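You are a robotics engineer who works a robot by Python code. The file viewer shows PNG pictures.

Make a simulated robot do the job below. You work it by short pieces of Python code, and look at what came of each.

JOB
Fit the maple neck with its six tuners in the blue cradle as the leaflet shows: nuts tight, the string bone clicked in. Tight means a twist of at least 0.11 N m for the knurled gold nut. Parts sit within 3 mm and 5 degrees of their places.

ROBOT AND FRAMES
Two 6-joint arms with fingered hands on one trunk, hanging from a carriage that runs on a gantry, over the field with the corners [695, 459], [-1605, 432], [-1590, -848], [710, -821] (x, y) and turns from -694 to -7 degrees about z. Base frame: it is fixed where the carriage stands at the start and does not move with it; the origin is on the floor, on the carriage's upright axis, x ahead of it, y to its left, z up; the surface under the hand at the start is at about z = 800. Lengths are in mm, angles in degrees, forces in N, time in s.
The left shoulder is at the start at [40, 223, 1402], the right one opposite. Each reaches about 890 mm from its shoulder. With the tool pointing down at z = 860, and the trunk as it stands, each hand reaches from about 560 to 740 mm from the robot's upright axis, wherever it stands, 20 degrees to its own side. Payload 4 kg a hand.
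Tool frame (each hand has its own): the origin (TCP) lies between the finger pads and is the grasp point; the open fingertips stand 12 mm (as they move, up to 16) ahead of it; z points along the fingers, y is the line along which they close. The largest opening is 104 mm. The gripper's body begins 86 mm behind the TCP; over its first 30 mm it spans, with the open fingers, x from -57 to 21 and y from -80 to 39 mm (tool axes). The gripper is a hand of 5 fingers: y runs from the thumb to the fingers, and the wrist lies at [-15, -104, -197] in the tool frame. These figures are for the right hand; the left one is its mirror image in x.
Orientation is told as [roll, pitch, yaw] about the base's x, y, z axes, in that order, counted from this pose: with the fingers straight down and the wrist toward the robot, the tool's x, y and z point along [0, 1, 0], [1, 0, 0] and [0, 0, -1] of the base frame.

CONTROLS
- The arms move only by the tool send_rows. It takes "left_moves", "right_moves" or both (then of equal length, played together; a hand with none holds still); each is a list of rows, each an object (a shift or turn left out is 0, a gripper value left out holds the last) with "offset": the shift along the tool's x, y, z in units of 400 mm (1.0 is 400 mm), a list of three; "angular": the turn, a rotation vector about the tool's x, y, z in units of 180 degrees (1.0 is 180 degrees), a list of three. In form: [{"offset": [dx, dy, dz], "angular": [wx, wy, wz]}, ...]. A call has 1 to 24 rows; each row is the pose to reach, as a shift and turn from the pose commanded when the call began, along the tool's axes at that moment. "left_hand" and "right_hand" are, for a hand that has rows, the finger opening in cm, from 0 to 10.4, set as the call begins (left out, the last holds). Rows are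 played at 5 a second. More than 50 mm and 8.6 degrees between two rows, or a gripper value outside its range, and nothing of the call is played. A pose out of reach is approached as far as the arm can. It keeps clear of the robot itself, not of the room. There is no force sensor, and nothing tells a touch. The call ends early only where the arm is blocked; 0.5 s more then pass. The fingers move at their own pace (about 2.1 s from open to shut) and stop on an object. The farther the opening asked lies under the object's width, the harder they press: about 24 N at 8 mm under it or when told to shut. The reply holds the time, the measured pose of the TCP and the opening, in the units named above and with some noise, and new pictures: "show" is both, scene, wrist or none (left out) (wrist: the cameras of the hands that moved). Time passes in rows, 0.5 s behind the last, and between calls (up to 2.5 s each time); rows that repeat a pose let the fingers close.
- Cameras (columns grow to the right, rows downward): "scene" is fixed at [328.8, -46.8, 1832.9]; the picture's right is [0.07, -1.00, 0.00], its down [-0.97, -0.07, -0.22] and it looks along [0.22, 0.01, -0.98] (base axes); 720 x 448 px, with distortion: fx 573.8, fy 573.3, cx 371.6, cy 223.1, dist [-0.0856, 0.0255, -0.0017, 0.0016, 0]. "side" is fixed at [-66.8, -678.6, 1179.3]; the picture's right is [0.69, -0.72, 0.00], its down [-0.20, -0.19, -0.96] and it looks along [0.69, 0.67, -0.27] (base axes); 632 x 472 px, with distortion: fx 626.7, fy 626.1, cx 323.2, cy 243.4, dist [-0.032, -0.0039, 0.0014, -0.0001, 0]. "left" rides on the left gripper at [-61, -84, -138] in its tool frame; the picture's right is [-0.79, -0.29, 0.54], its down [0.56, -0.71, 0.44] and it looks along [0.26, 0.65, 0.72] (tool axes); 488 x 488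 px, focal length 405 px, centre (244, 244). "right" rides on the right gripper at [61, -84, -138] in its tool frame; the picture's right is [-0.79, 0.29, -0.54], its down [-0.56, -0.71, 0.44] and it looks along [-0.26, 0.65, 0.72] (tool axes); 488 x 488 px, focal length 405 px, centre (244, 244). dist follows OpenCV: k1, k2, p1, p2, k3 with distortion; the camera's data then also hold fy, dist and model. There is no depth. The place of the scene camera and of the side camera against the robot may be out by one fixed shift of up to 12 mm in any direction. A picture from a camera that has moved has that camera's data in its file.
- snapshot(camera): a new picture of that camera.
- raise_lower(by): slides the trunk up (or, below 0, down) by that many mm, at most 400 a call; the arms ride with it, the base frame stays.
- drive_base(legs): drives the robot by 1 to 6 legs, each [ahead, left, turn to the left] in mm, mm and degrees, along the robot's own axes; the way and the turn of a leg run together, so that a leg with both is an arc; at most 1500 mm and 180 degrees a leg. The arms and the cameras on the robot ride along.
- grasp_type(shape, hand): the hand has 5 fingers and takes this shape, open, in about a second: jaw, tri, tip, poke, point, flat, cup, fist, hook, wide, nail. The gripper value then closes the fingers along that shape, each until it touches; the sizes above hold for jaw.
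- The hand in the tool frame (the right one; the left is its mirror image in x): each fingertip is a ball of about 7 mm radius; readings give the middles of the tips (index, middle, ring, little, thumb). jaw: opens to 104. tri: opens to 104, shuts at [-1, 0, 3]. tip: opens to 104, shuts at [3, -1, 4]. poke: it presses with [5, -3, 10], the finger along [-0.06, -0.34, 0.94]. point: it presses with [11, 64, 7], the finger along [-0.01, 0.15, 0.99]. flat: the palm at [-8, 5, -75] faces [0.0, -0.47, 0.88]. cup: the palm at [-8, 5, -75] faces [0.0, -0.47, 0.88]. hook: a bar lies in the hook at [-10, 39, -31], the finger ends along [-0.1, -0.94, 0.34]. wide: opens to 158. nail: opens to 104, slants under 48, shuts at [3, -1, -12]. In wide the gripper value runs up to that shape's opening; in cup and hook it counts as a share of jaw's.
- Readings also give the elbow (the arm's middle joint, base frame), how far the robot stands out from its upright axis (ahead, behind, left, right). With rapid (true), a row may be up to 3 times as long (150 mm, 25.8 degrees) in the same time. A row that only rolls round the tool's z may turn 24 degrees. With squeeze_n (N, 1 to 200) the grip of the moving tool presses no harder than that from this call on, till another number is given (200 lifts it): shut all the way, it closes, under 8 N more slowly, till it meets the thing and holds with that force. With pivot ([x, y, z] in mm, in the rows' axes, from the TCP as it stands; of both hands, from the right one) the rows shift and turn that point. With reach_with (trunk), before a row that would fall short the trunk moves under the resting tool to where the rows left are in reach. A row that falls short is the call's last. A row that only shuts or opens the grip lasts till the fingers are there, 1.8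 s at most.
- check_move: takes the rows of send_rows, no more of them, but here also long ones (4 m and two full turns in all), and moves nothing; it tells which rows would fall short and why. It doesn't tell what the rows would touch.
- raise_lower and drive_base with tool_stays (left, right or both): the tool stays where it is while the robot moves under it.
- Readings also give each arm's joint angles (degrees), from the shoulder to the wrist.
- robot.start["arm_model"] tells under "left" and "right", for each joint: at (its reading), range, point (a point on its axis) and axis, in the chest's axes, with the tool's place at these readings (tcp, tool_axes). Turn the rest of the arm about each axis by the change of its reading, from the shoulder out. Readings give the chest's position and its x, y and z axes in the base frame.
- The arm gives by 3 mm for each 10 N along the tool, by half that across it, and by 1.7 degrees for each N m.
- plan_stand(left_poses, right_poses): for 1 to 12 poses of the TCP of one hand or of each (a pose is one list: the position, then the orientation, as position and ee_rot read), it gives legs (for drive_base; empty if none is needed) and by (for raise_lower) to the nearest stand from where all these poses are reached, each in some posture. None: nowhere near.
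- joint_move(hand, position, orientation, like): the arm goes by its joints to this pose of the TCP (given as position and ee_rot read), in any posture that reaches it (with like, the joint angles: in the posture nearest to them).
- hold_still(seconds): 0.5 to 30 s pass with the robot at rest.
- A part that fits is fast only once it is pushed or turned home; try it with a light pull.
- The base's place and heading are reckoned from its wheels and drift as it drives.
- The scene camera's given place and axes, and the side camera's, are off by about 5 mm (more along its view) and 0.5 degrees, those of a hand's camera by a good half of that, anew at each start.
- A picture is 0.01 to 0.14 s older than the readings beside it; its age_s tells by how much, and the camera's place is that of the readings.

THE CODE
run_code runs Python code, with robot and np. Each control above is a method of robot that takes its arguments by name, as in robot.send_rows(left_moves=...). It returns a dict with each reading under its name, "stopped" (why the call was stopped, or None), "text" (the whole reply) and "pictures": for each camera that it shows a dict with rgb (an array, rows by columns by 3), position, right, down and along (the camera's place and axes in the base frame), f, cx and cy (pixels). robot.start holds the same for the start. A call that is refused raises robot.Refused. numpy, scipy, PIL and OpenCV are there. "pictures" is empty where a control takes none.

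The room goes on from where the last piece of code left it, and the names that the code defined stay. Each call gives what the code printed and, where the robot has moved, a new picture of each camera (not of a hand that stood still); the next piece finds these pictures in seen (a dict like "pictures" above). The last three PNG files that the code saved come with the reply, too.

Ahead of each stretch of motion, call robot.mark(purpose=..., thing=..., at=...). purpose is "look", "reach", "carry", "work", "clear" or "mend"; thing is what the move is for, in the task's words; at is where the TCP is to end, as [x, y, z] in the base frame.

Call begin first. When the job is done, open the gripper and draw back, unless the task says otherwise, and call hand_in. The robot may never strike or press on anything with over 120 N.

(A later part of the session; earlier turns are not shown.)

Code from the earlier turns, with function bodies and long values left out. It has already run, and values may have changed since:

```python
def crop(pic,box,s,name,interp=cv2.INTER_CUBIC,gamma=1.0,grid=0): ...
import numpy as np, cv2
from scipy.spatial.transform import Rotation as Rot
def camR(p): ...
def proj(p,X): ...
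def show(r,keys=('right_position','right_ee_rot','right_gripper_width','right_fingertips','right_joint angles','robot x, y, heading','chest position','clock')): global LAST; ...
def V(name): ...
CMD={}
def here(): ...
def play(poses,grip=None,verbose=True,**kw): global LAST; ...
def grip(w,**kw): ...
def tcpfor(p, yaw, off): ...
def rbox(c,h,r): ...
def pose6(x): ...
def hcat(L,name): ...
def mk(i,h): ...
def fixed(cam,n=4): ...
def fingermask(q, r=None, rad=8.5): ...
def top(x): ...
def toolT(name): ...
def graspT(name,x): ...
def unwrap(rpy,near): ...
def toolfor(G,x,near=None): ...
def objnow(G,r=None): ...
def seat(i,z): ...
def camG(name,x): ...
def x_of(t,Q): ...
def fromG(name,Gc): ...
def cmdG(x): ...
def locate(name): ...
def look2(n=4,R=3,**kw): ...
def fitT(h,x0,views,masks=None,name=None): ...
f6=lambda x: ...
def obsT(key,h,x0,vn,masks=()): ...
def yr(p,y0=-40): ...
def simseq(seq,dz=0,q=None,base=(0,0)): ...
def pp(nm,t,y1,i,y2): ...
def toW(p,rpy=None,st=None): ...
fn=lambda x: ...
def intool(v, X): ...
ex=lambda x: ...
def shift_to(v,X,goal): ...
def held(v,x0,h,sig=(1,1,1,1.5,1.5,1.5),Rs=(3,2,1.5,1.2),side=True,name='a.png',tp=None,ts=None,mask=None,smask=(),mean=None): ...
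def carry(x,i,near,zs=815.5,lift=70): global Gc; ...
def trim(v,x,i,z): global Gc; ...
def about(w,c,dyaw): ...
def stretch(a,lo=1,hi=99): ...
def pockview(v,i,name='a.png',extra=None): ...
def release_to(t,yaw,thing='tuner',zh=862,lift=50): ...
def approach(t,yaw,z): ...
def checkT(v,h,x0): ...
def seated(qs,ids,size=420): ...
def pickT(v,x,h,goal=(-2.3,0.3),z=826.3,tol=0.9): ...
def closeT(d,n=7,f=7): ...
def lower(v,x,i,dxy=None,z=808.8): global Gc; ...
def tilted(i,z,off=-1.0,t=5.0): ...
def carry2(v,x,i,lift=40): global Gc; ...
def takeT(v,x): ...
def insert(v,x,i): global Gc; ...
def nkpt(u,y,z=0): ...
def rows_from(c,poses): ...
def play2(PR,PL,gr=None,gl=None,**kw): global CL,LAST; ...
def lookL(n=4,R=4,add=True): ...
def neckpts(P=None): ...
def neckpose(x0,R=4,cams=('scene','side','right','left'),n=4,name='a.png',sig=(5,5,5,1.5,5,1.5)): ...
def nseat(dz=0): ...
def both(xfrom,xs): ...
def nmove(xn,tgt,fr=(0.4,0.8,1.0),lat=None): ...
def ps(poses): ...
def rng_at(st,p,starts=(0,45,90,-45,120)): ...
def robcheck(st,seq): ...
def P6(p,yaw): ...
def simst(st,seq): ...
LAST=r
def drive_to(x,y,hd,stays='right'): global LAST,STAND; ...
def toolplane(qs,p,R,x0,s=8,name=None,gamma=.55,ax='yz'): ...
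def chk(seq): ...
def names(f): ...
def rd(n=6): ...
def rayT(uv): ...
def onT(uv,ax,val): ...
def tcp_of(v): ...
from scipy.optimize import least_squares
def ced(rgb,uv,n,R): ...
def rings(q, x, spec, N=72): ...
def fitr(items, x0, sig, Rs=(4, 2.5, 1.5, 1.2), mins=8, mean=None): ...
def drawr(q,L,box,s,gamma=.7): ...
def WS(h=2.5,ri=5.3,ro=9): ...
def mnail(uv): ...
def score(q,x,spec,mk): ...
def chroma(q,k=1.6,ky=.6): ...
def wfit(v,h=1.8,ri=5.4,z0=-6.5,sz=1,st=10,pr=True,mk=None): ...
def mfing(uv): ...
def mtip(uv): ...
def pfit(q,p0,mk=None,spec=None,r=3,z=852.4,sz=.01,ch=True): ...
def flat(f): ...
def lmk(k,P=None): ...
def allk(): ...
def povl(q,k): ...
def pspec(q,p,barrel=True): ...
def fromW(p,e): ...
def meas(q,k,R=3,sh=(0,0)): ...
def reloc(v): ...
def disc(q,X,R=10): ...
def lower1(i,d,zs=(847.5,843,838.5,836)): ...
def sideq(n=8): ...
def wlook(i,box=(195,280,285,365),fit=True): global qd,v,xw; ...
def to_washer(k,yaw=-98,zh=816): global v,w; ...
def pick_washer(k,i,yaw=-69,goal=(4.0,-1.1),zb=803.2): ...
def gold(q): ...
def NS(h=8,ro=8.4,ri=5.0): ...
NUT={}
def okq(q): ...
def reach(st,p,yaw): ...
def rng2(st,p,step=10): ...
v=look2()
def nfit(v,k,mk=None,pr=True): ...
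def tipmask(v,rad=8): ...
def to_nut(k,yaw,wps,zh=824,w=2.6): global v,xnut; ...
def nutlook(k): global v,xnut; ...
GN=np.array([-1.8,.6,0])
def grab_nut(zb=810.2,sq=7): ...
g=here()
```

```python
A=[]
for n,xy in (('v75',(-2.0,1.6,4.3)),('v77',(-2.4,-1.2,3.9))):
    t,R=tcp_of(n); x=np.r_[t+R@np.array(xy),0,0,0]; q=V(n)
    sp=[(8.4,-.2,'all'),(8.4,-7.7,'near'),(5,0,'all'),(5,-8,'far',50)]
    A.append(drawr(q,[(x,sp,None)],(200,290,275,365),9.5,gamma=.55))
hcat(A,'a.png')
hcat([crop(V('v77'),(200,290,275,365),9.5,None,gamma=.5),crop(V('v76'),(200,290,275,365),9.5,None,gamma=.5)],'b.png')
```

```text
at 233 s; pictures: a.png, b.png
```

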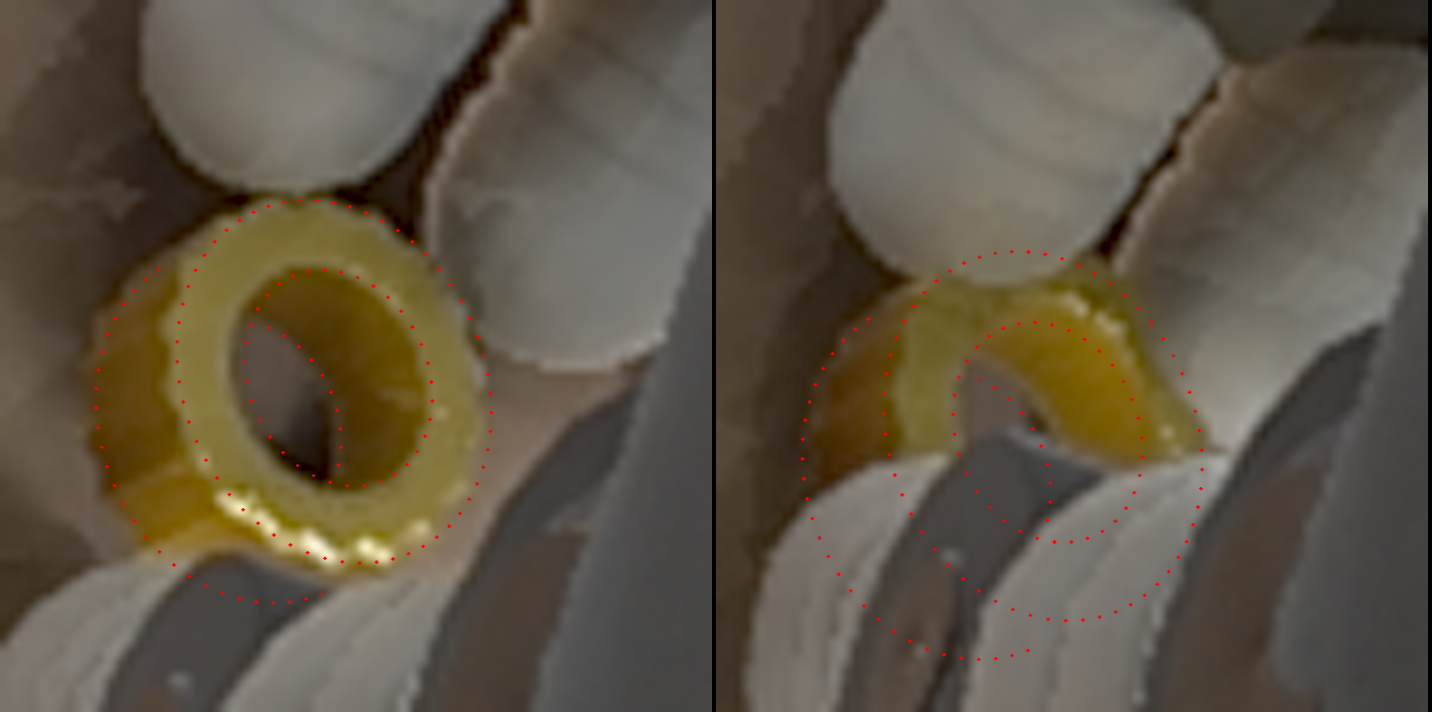

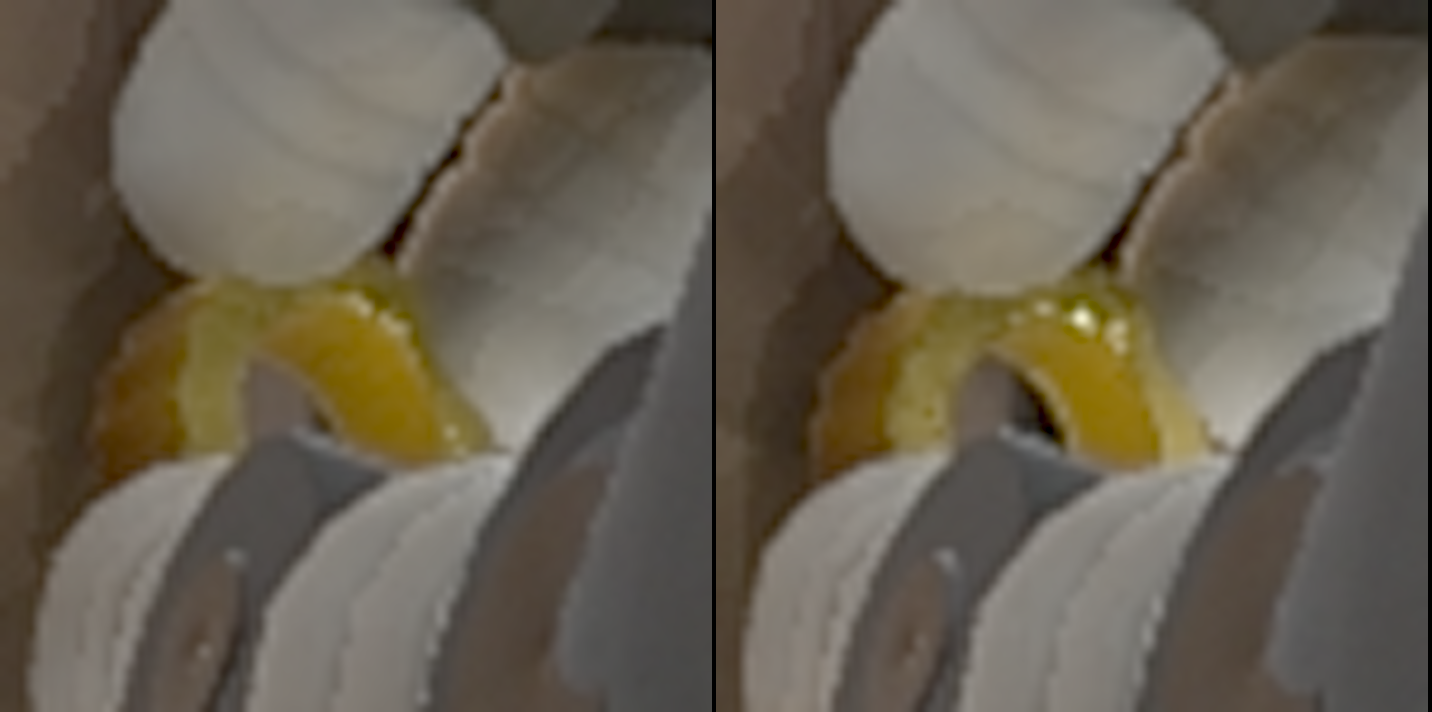

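```python
g=here(); robot.mark(purpose='carry',thing='knurled gold nut',at=[float(g[0]),float(g[1]),845])
play([np.r_[g[:2],z,g[3:]] for z in (815,823,833,845)])
v=look2(); q=V(v); t,R=tcp_of(v)
NH=[(8.4,-7.7,'near',85),(8.4,-.2,'near',80),(5,0,'all'),(5,-8,'far',50)]
def mtri(uv):
    x,y=uv.T
    return (y>334.5+np.abs(x-233)*.13)|(np.hypot(x-231.5,y-301)<20.5)|(x>247+(y-322)*.6)
def hfit(v,z0=3.9,sz=.7,st=4,c=(-2.8,0),r=2.5,pr=True):
    q=V(v); t,R=tcp_of(v); qg=dict(q,rgb=np.asarray(q['rgb'],np.float32)*(110/np.asarray(q['rgb'])[318:338,213:250].mean())); C=[]
    for dx in np.arange(-r,r+.1,.4):
        for dy in np.arange(-r,r+.1,.4):
            x=np.r_[t+R@[c[0]+dx,c[1]+dy,z0],0,0,0]; C.append((score(qg,x,NH,mtri),x))
    x,sd,e=fitr([(qg,NH,mtri)],max(C,key=lambda c:c[0])[1],[3,3,sz,st,st,1],Rs=(2,1.5,1.2),mins=5)
    if pr: print('nut',x[:5],sd[:5],e,'in tool',intool(v,x[:3]))
    return x
x=hfit(v); a=drawr(q,[(x,NH,mtri)],(200,290,275,365),9.5,gamma=.55)
qd=sideq(8); u=proj(qd,x[:3])[0].astype(int); b=drawr(qd,[(x,NS(),None)],(u[0]-25,u[1]-30,u[0]+25,u[1]+20),14); hcat([a,b],'a.png'); print(LAST['right_fingertips'])
```

```text
t234.3 rows4 cmd [496.9  159.26 845.     0.     0.    55.  ] err [-2.57 -1.61  1.4 ] [-0.28 -0.05  0.1 ] w 6.3 tips [[6.4, 6.8, 3.7], [-9.7, 9.0, 3.7], [0.4, -9.0, 3.0]] chest [123.0, 303.1, 1402.6] m 27.5
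v78 [] res None [0. 0. 0. 0. 0. 0.]
nut [495.12 154.11 841.2    2.76   2.61] [0.45 0.22 0.67 2.14 1.58] (23, 0.28) in tool [-2.65 -2.42  3.72]
[[6.4, 6.8, 3.7], [-9.7, 9.0, 3.7], [-26.2, -4.8, -64.8], [-43.1, -8.2, -69.7], [0.4, -9.0, 3.0]]
at 234 s; pictures: scene, right, side, a.png
```

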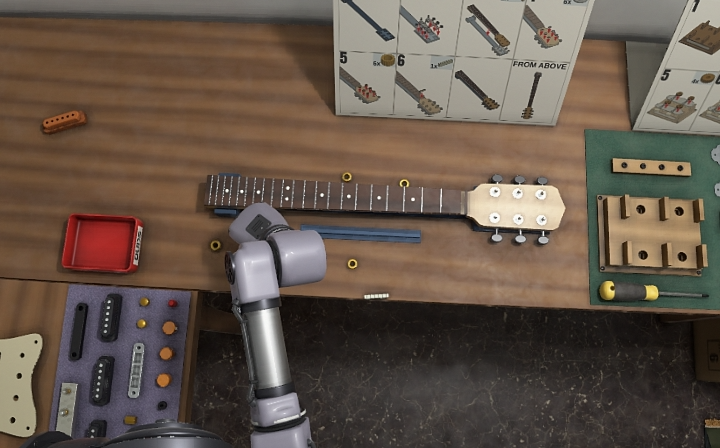

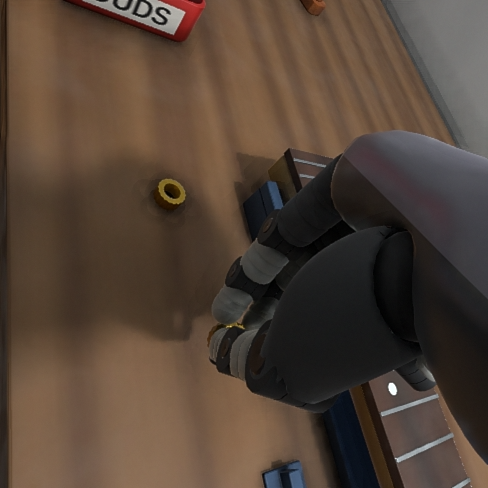

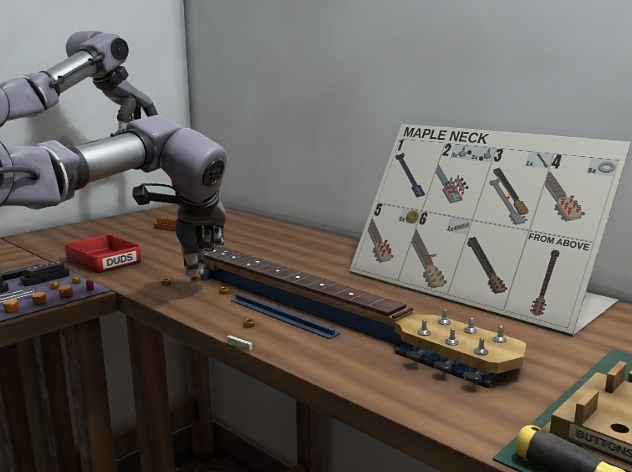

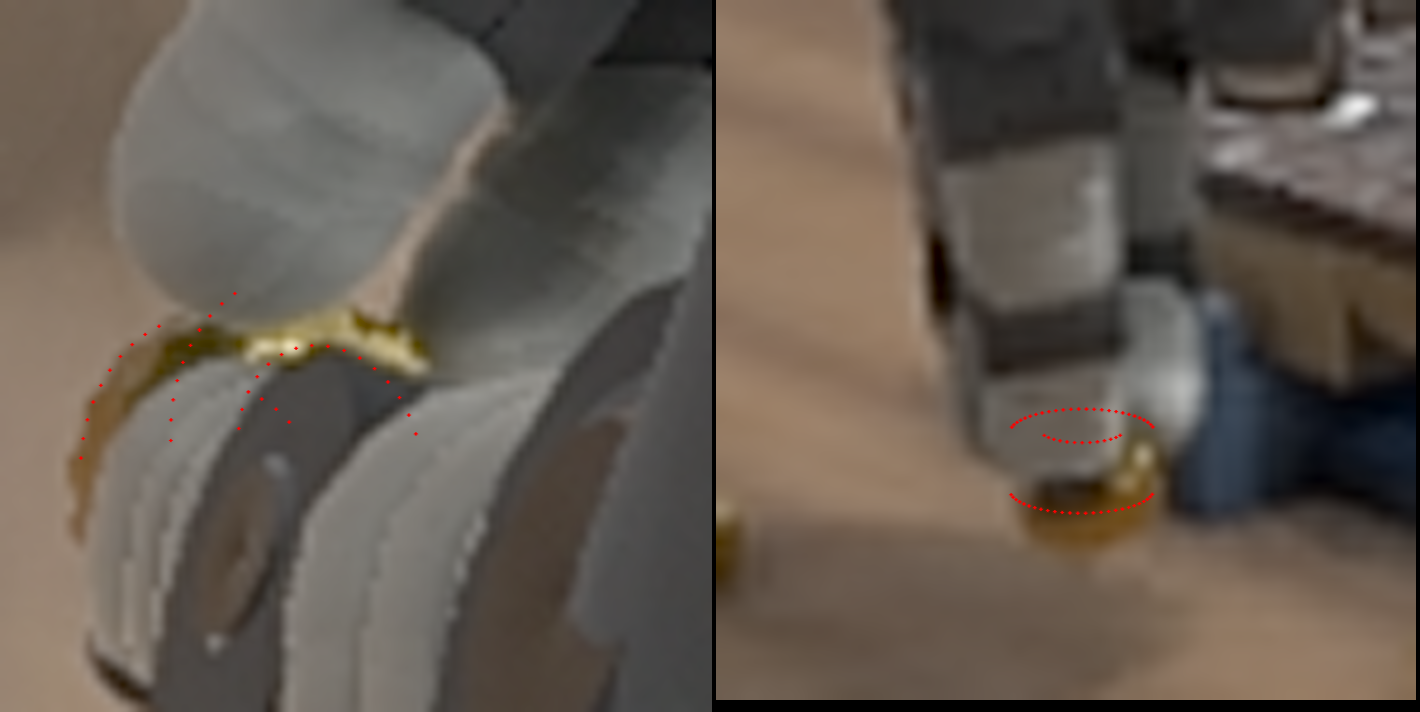

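```python
g=here(); robot.mark(purpose='mend',thing='knurled gold nut',at=[float(g[0]),float(g[1]),815])
play([np.r_[g[:2],z,g[3:]] for z in (830,819,815)])
grip(2.6)
nutlook(4); print(LAST['right_fingertips'])
```

```text
t235.3 rows3 cmd [496.9  159.26 815.     0.     0.    55.  ] err [-0.27 -0.81  1.4 ] [-0.28 -0.05  0.1 ] w 6.6 tips [[6.4, 6.8, 3.7], [-9.7, 9.0, 3.7], [0.4, -9.0, 3.0]] chest [123.0, 303.1, 1402.7] m 27.6
t236.3 rows1 cmd [496.9  159.26 815.     0.     0.    55.  ] err [-0.97 -0.81 -0.1 ] [-0.22  0.03  0.1 ] w 26.7 tips [[7.8, 19.9, 4.2], [-10.2, 19.9, 3.5], [-0.5, -22.3, 3.3]] chest [123.1, 303.2, 1402.6] m 27.6
v79 [] res None [0. 0. 0. 0. 0. 0.]
nut [493.81 154.42 808.  ] [0.11 0.17] (12, 0.31) in tool [ 0.76 -5.25  5.41]
tcp-cmd [ 0.55 -0.97 -1.6 ]
[[7.8, 19.9, 4.2], [-10.2, 19.9, 3.5], [-26.1, -6.8, -55.0], [-41.8, -8.6, -61.7], [-0.5, -22.3, 3.3]]
at 236 s; pictures: scene, right, side, a.png
```

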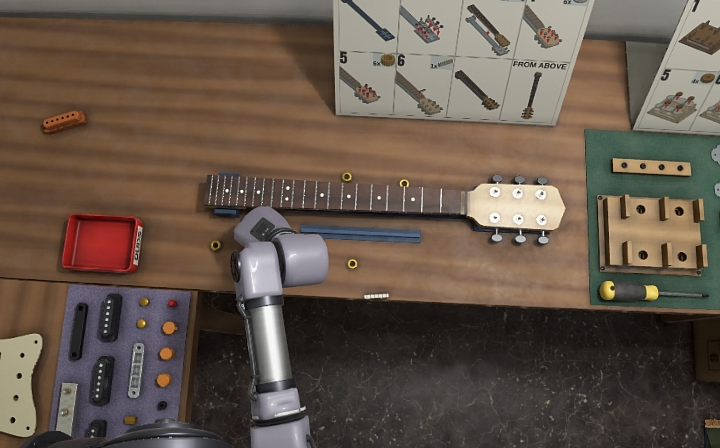

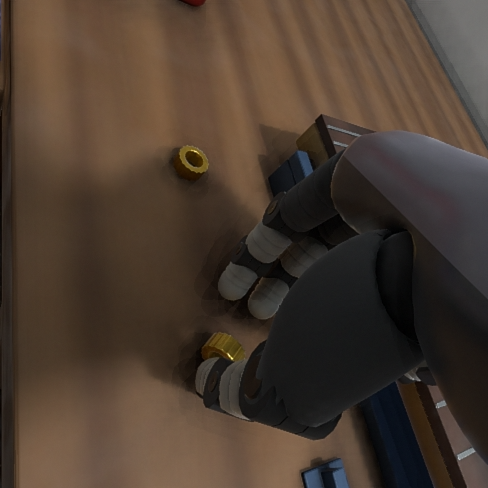

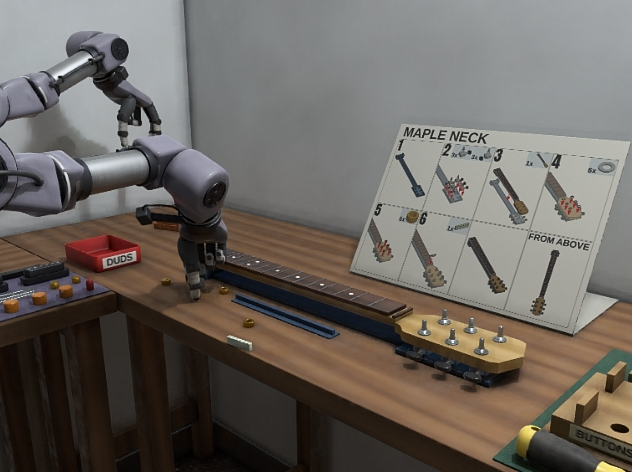

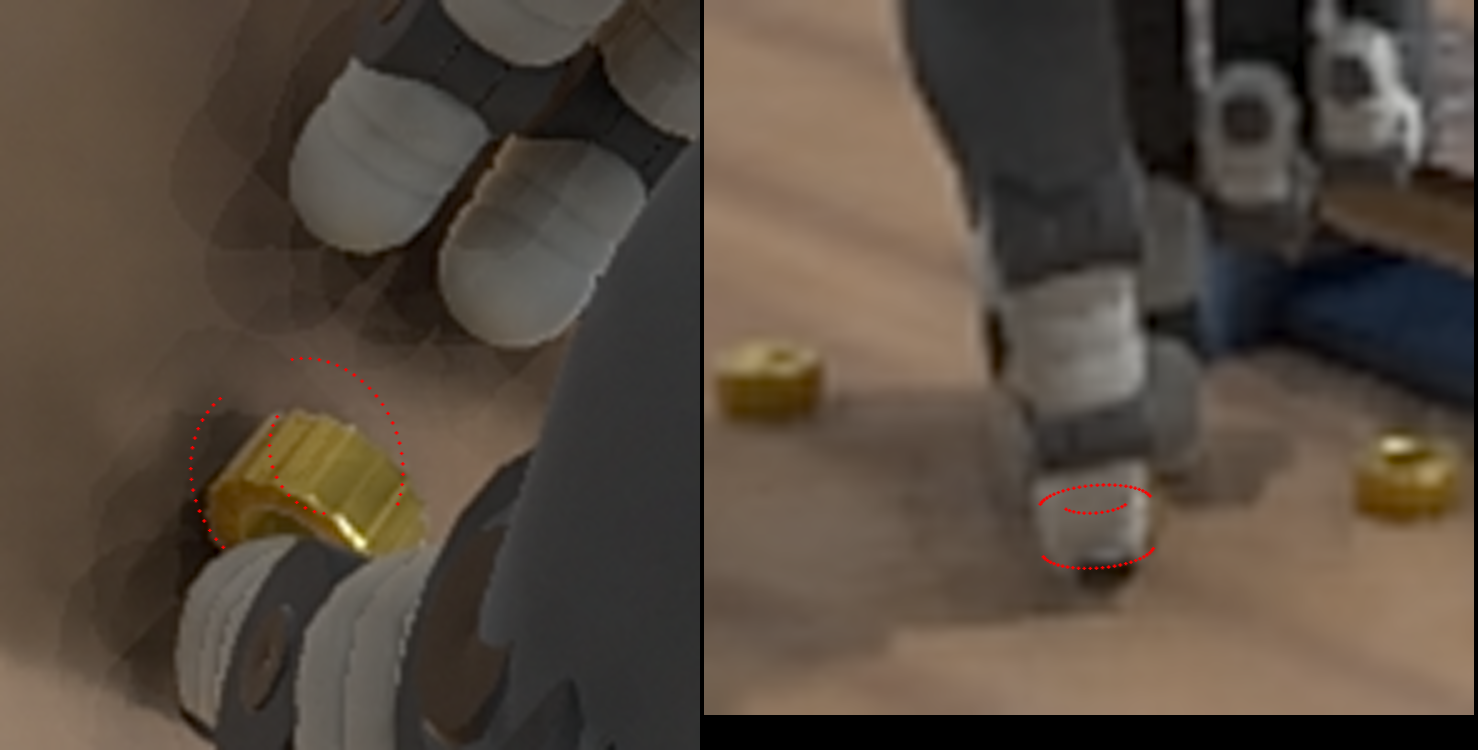

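```python
q=V(v); t,R=tcp_of(v); A=[]; best=None
def mth(uv): return uv[:,1]>356.5+np.abs(uv[:,0]-222)*.15
SP=[(8.5,-8,'far',80),(8.5,0,'far',85),('side',8.5,-.5,-7.5),(5,0,'far',60)]
qg=dict(q,rgb=np.asarray(q['rgb'],np.float32)*1.6)
C=[]
for tilt in (60,70,80,90,100):
  for az in (-20,-10,0,10,20):
    d=-np.array([np.cos(np.radians(55+az)),np.sin(np.radians(55+az)),0]); rv=np.cross([0,0,1],d)*tilt; ax=Rot.from_rotvec(np.radians(rv)).apply([0,0,1])
    zc=800.1+8.5*abs(np.sin(np.radians(tilt)))+4*abs(np.cos(np.radians(tilt)))
    for dx in np.arange(-5,3,.7):
        for dy in np.arange(-16,-4,.7):
            c=t+R@[dx,dy,0]; c[2]=zc; x=np.r_[c+4*ax,rv[:2],0]; C.append((score(qg,x,SP,mth),tilt,az,dx,dy,x))
C.sort(key=lambda c:-c[0]); print([np.round(c[:5],1) for c in C[:5]])
x=C[0][5]; a=drawr(q,[(x,SP,None)],(185,310,260,385),9.5,gamma=.55); sc=fixed('scene',6); qd=sideq(8); u=proj(qd,x[:3])[0].astype(int); b=drawr(qd,[(x,[(8.5,0,'all'),(8.5,-8,'all')],None)],(u[0]-25,u[1]-30,u[0]+25,u[1]+20),14); hcat([a,b],'a.png'); print(t)
```

```text
code111:6: RuntimeWarning: Mean of empty slice.
  return np.sqrt(np.minimum(np.linalg.norm(f(uv+.7*n)-f(uv-.7*n),axis=1),60))[ok].mean()
numpy/_core/_methods.py:144: RuntimeWarning: invalid value encountered in divide
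  ret = ret.dtype.type(ret / rcount)
[array([  5.7,  70. ,   0. ,  -4.3, -16. ]), array([  5.6,  60. , -10. ,  -3.6, -16. ]), array([  5.6,  60. , -10. ,  -5. , -16. ]), array([  5.5,  80. , -20. ,  -0.8, -11.1]), array([  5.5,  60. , -10. ,  -4.3, -16. ])]
[497.45 158.29 813.4 ]
at 236 s; pictures: a.png
```

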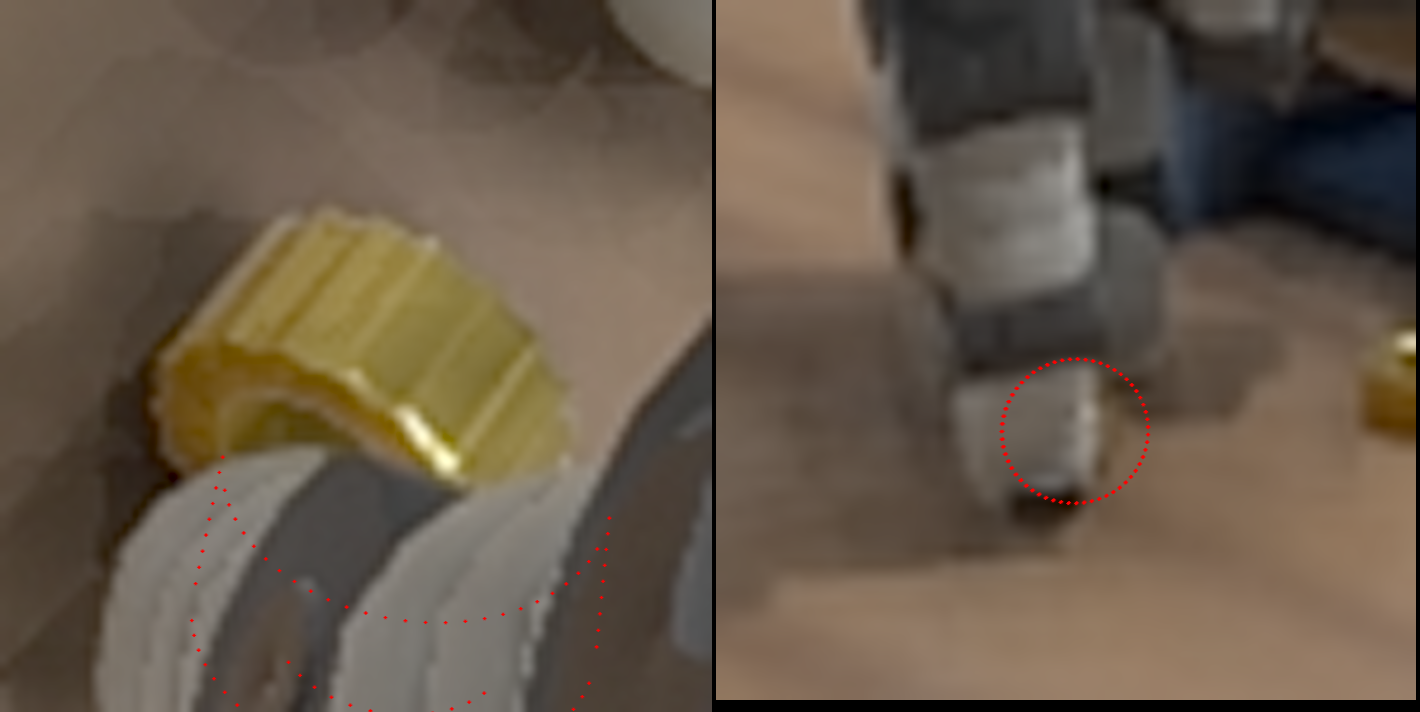

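```python
def px(L): return np.array(L,float)/9.5+[185,310]-.5
near=px([(160,410),(170,362),(225,342),(290,350),(355,378),(410,420),(450,468)]); far=px([(290,217),(335,208),(385,218),(437,242),(490,290),(535,347),(568,420)]); hole=px([(220,430),(240,402),(290,393),(350,420)])
def nutx(p):
    tilt,az,dx,dy=p; d=-np.array([np.cos(np.radians(55+az)),np.sin(np.radians(55+az)),0]); rv=np.cross([0,0,1],d)*tilt; ax=Rot.from_rotvec(np.radians(rv)).apply([0,0,1])
    c=t+R@[dx,dy,0]; c[2]=800.1+8.5*abs(np.sin(np.radians(tilt)))+4*abs(np.cos(np.radians(tilt))); return np.r_[c+4*ax,rv[:2],0]
def res(p):
    tt,Q=pose6(nutx(p)); a=np.linspace(0,2*np.pi,720); o=[]
    for U,r,z in ((near,8.5,0),(far,8.5,-8),(hole,5.1,0)):
        uv=proj(q,tt+np.c_[r*np.cos(a),r*np.sin(a),z+0*a]@Q.T); o+=list(np.linalg.norm(uv[None]-U[:,None],axis=2).min(1))
    return np.array(o)
s=least_squares(res,[88,-15,-1,-11],diff_step=.02); print(s.x,np.round(s.fun,1)); x=nutx(s.x); print(x)
SPa=[(8.5,0,'all'),(8.5,-8,'all')]
a=drawr(q,[(x,SPa,None)],(185,310,260,385),9.5,gamma=.55); b=drawr(qd,[(x,SPa,None)],(u[0]-25,u[1]-30,u[0]+25,u[1]+20),14); hcat([a,b],'a.png')
```

```text
[ 87.76 -17.57  -0.81 -11.33] [1.  0.6 0.8 0.4 0.1 0.3 0.2 0.3 0.3 0.1 0.  0.9 1.4 1.3 0.3 0.1 0.9 1.1]
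[488.44 146.12 808.91  53.34 -69.69   0.  ]
at 236 s; pictures: a.png
```

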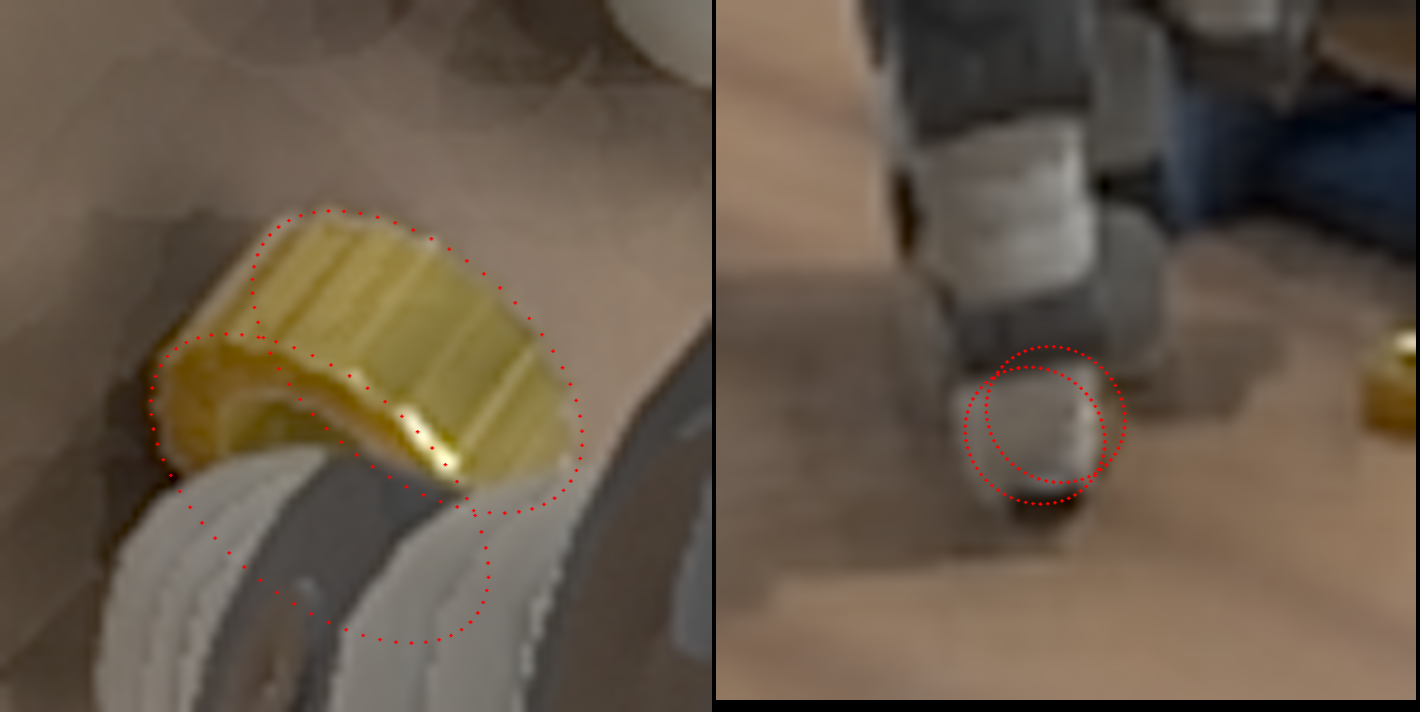

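```python
g=here(); d=np.array([np.cos(np.radians(39)),np.sin(np.radians(39))])
robot.mark(purpose='mend',thing='knurled gold nut',at=[float(g[0]+9*d[0]),float(g[1]+9*d[1]),822])
play([np.r_[g[:2]+s*d,z,g[3:]] for s,z in ((-1.5,817),(-1.5,819.5),(2,820),(5.5,821),(9,822),(10.5,823))])
NUT[4]=np.array([501.5,156.1,808]); nutlook(4)
```

```text
t237.7 rows6 cmd [505.06 165.87 823.     0.     0.    55.  ] err [-1.62 -0.53  0.1 ] [-0.22  0.03  0.1 ] w 25.9 tips [[7.8, 19.9, 4.2], [-10.2, 19.9, 3.5], [0.5, -20.9, 3.1]] chest [123.1, 303.2, 1402.6] m 26.6
v80 [] res None [0. 0. 0. 0. 0. 0.]
nut [500.24 155.17 808.  ] [0.09 0.11] (16, 0.13) in tool [-3.1  -9.22 14.13]
tcp-cmd [-2.05 -1.33 -0.9 ]
at 238 s; pictures: scene, right, side, a.png
```

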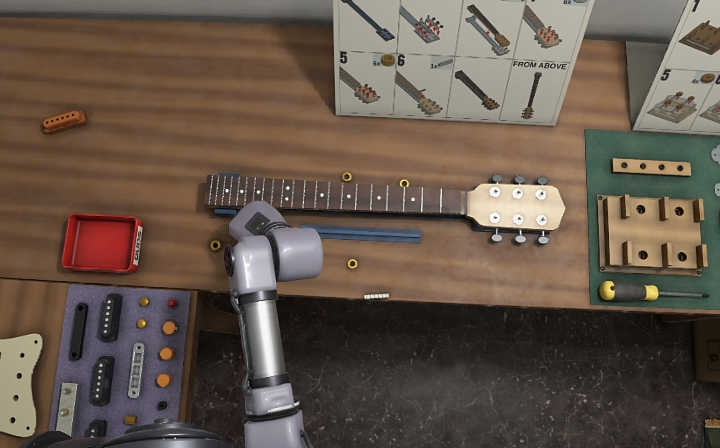

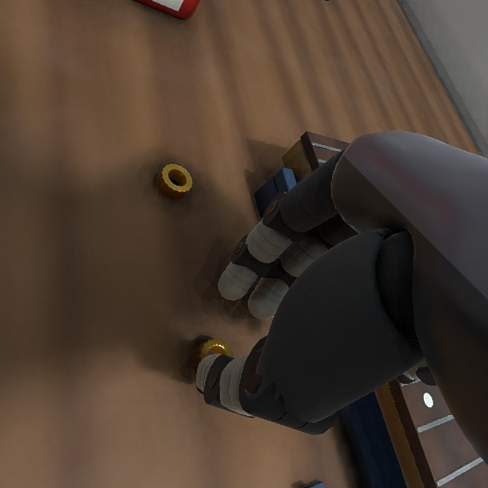

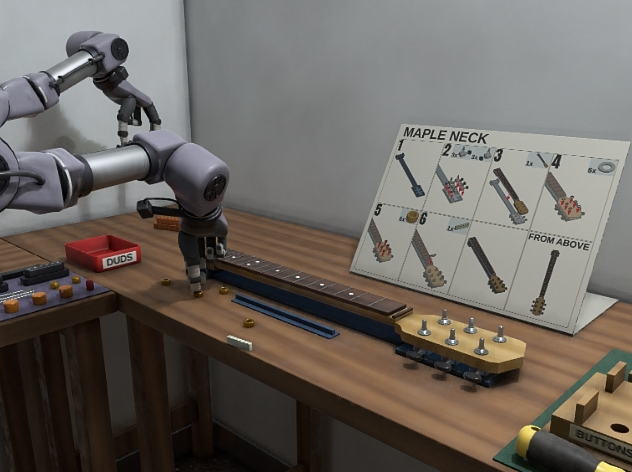

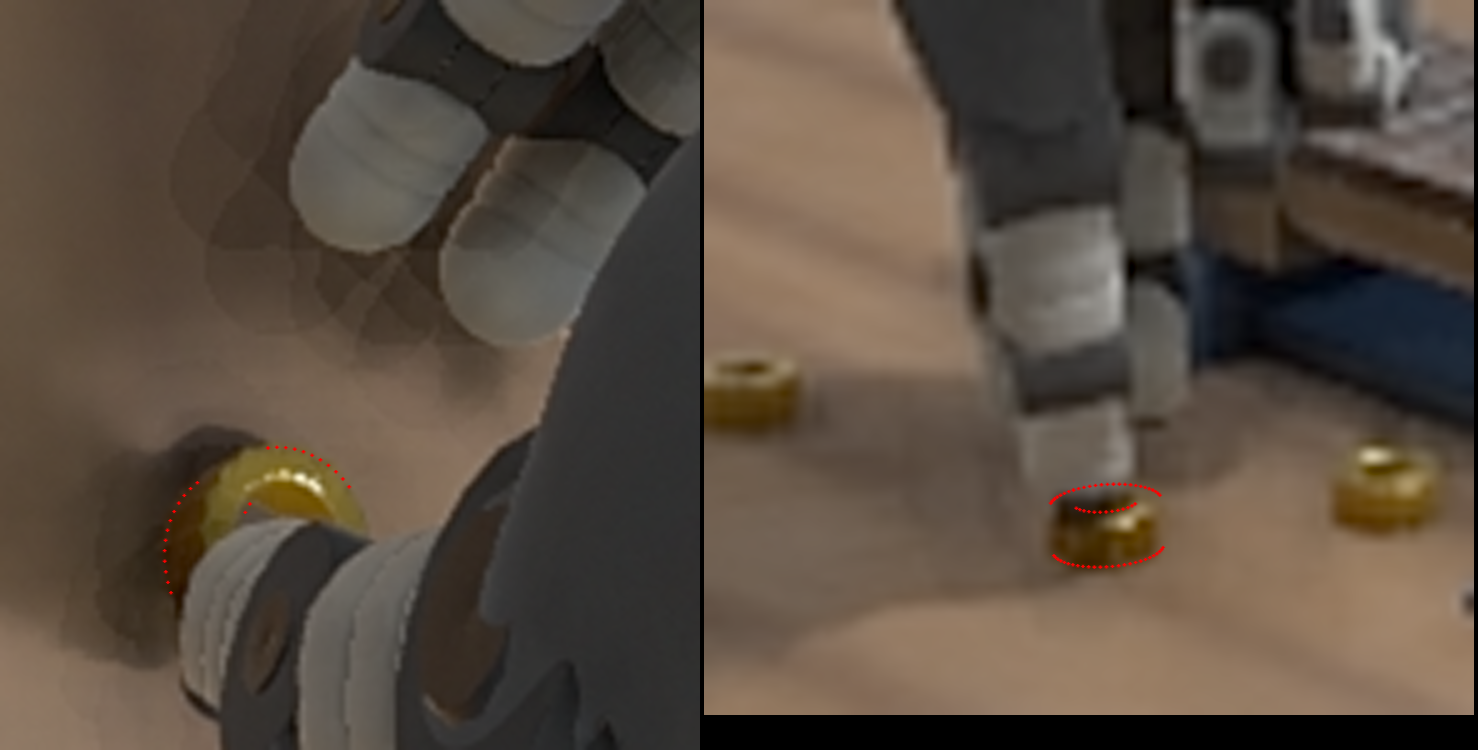

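```python
NUT[4]=xnut[:3].copy(); GN=np.array([4.1,-1.1,0]); yaw=48
p=tcpfor(NUT[4],yaw,GN)[:2]+[1,1]
robot.mark(purpose='mend',thing='knurled gold nut',at=[float(p[0]),float(p[1]),812])
r=robot.grasp_type(shape='nail',hand='right'); show(r,('right_position','right_gripper_width','clock'))
g=here()
play([np.r_[g[:2]+(p-g[:2])*s,z,0,0,55+(yaw-55)*s] for s,z in ((.3,823),(.6,823),(.85,823),(1,823),(1,822),(1,820),(1,817),(1,814),(1,811))],grip=2.7)
def tipmask(v,rad=7.6):
    t,R=tcp_of(v); q=V(v); T=np.array(LAST['right_fingertips']); img=np.zeros((488,488),np.uint8); nail=LAST['right_shape']=='nail'
    def seg(a,b,ra,rb):
        for s in np.linspace(0,1,8):
            X=t+R@(a+(b-a)*s); c=(X-q['position'])@camR(q); u=proj(q,X)[0]; cv2.circle(img,(int(round(u[0])),int(round(u[1]))),int(round((ra+(rb-ra)*s)*q['f']/c[2]*1.03)),1,-1)
    if nail: seg(T[0],T[0]+[2,15,-5],rad,rad+1); seg(T[4],T[4]+[0,-22,-10],rad+.7,rad+3); img[225:,290:]=1; img[330:,272:]=1
    else:
        seg(T[0],T[0]+[2,11,-13],rad,rad+1); seg(T[0]+[2,11,-13],T[0]+[3,20,-36],rad+1,rad+2); seg(T[1],T[1]+[0,13,-11],rad,rad+1)
        seg(T[4],T[4]+[1,-8,-23],rad,rad+2.5); seg(T[4]+[1,-8,-23],T[4]+[3,-16,-55],rad+2.5,rad+5); img[225:,290:]=1; img[300:,268:]=1
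    return lambda uv: img[np.clip(np.round(uv[:,1]).astype(int),0,487),np.clip(np.round(uv[:,0]).astype(int),0,487)]>0
nutlook(4)
```

```text
stopped: None | position [504.0, 166.8, 822.9] | gripper_width 95.2 | clock 238.6
t241.0 rows9 cmd [505.03 154.25 811.     0.     0.    48.  ] err [-2.1   0.49 -0.5 ] [-0.16  0.27  0.1 ] w 26.1 tips [[8.1, 19.0, -11.1], [-10.7, -2.7, -46.9], [0.6, -22.1, -12.7]] chest [123.0, 303.1, 1402.6] m 26.7
v81 [] res None [0. 0. 0. 0. 0. 0.]
nut [500.66 156.39 808.  ] [0.07 0.09] (27, 0.27) in tool [ 3.38 -0.54  1.98]
tcp-cmd [-1.49  0.28 -1.03]
at 241 s; pictures: scene, right, side, a.png
```

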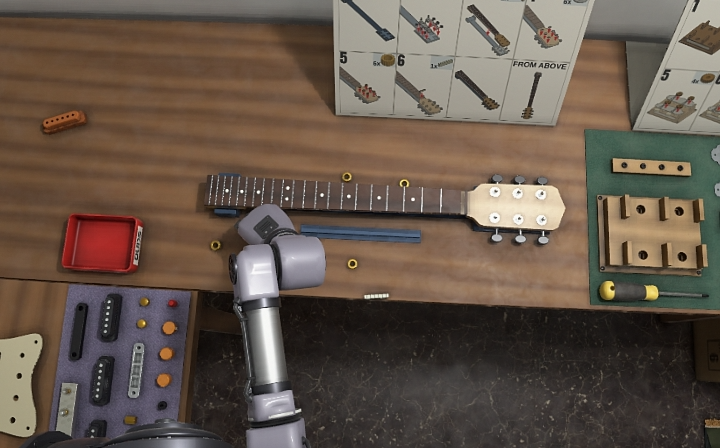

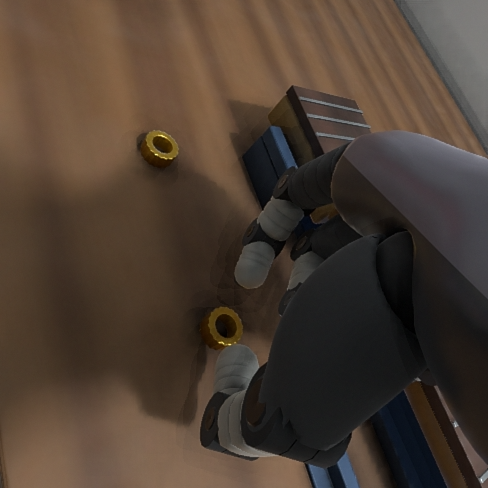

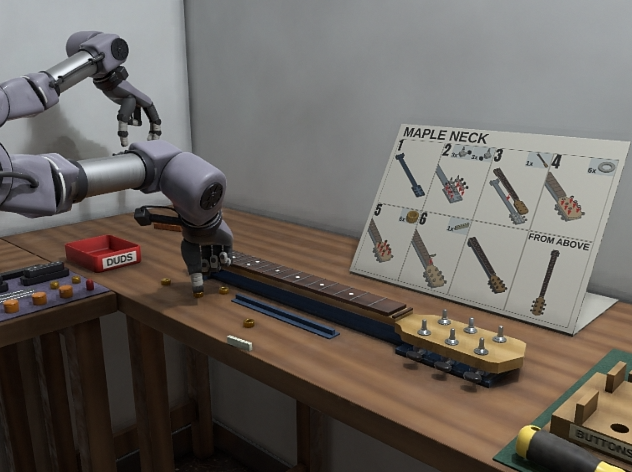

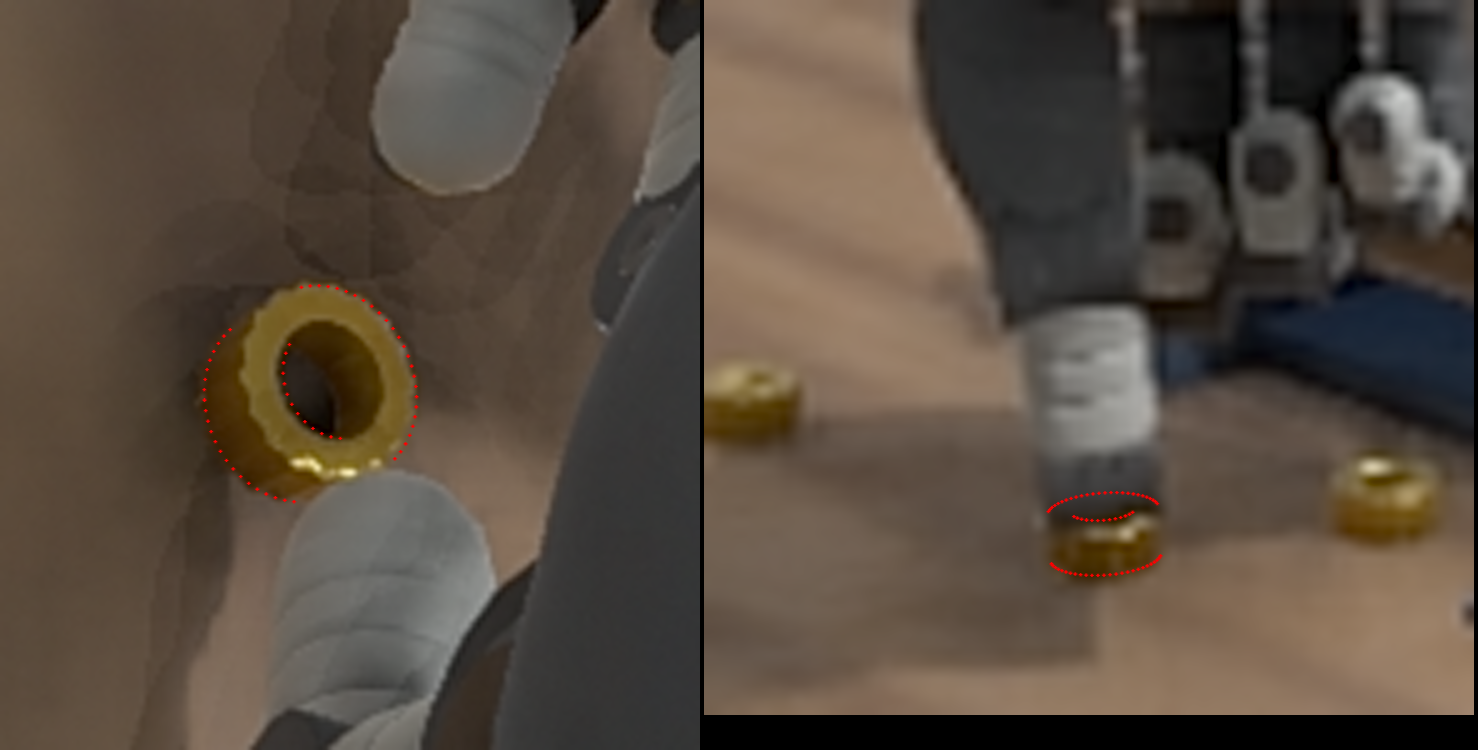

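```python
def nail_nut(zb=793.4):
    g=here()+shift_to(v,xnut[:3],GN[:2])
    robot.mark(purpose='reach',thing='knurled gold nut',at=[float(g[0]),float(g[1]),795])
    play([np.r_[g[:2],z,g[3:]] for z in (803,796.5,zb)])
    grip(0,squeeze_n=5); return g
NH=[(8.4,-7.7,'near',85),(8.4,-.2,'all'),(5.05,0,'all'),(5,-8,'far',50)]
def hfit(v,z0=-13,sz=.7,st=6,c=(3.3,-1.5),r=3,pr=True):
    q=V(v); t,R=tcp_of(v); mk=tipmask(v); qg=gold(q); qg['rgb'][...,1]*=3*70/np.asarray(q['rgb'])[300:340,220:260].mean(); C=[]
    for dx in np.arange(-r,r+.1,.5):
        for dy in np.arange(-r,r+.1,.5):
            x=np.r_[t+R@[c[0]+dx,c[1]+dy,z0],0,0,0]; C.append((score(qg,x,NH,mk),x))
    x,sd,e=fitr([(qg,NH,mk)],max(C,key=lambda c:c[0])[1],[3,3,sz,st,st,1],Rs=(2.5,1.5,1.2),mins=5)
    if pr: print('nut',x[:5],sd[:5],e,'in tool',intool(v,x[:3]))
    return x,mk,qg
def heldlook():
    global v,xh,qd
    v=look2(); xh,mk,qg=hfit(v); a=drawr(V(v),[(xh,NH,mk)],(200,275,285,360),8.5,gamma=.55)
    qd=sideq(8); u=proj(qd,xh[:3])[0].astype(int); b=drawr(qd,[(xh,NS(),None)],(u[0]-25,u[1]-28,u[0]+25,u[1]+22),14); hcat([a,b],'a.png')
g=nail_nut()
robot.mark(purpose='carry',thing='knurled gold nut',at=[float(g[0]),float(g[1]),811])
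play([np.r_[g[:2],z,g[3:]] for z in (797,803,811)]); heldlook()
```

```text
in tool [ 3.38 -0.54  1.98] shift [ 0.91 -0.07  0.  ]
t241.9 rows3 cmd [505.93 154.18 793.4    0.     0.    48.  ] err [-2.41  0.46  1.  ] [-0.08  0.21  0.1 ] w 27.8 tips [[8.6, 19.2, -12.1], [-10.7, -2.7, -46.9], [0.6, -22.1, -12.7]] chest [123.0, 303.1, 1402.7] m 26.6
t242.6 rows1 cmd [505.93 154.18 793.4    0.     0.    48.  ] err [-1.31  1.05  2.  ] [-0.08  0.21  0.1 ] w 19.0 tips [[7.8, 14.6, -11.7], [-10.7, -2.7, -46.9], [0.9, -16.7, -12.4]] chest [124.5, 304.2, 1402.2] m 26.6
t243.7 rows3 cmd [505.93 154.18 811.     0.     0.    48.  ] err [-1.71 -0.95  0.3 ] [-0.16  0.27  0.1 ] w 12.6 tips [[6.9, 11.2, -11.1], [-9.9, -3.4, -53.9], [0.4, -15.4, -13.2]] chest [124.2, 304.0, 1402.2] m 26.8
v82 [] res None [0. 0. 0. 0. 0. 0.]
nut [502.34 154.28 824.14  -0.2   -1.24] [0.38 0.11 0.52 1.06 0.58] (51, 0.25) in tool [  3.17  -0.8  -12.85]
at 244 s; pictures: scene, right, side, a.png
```

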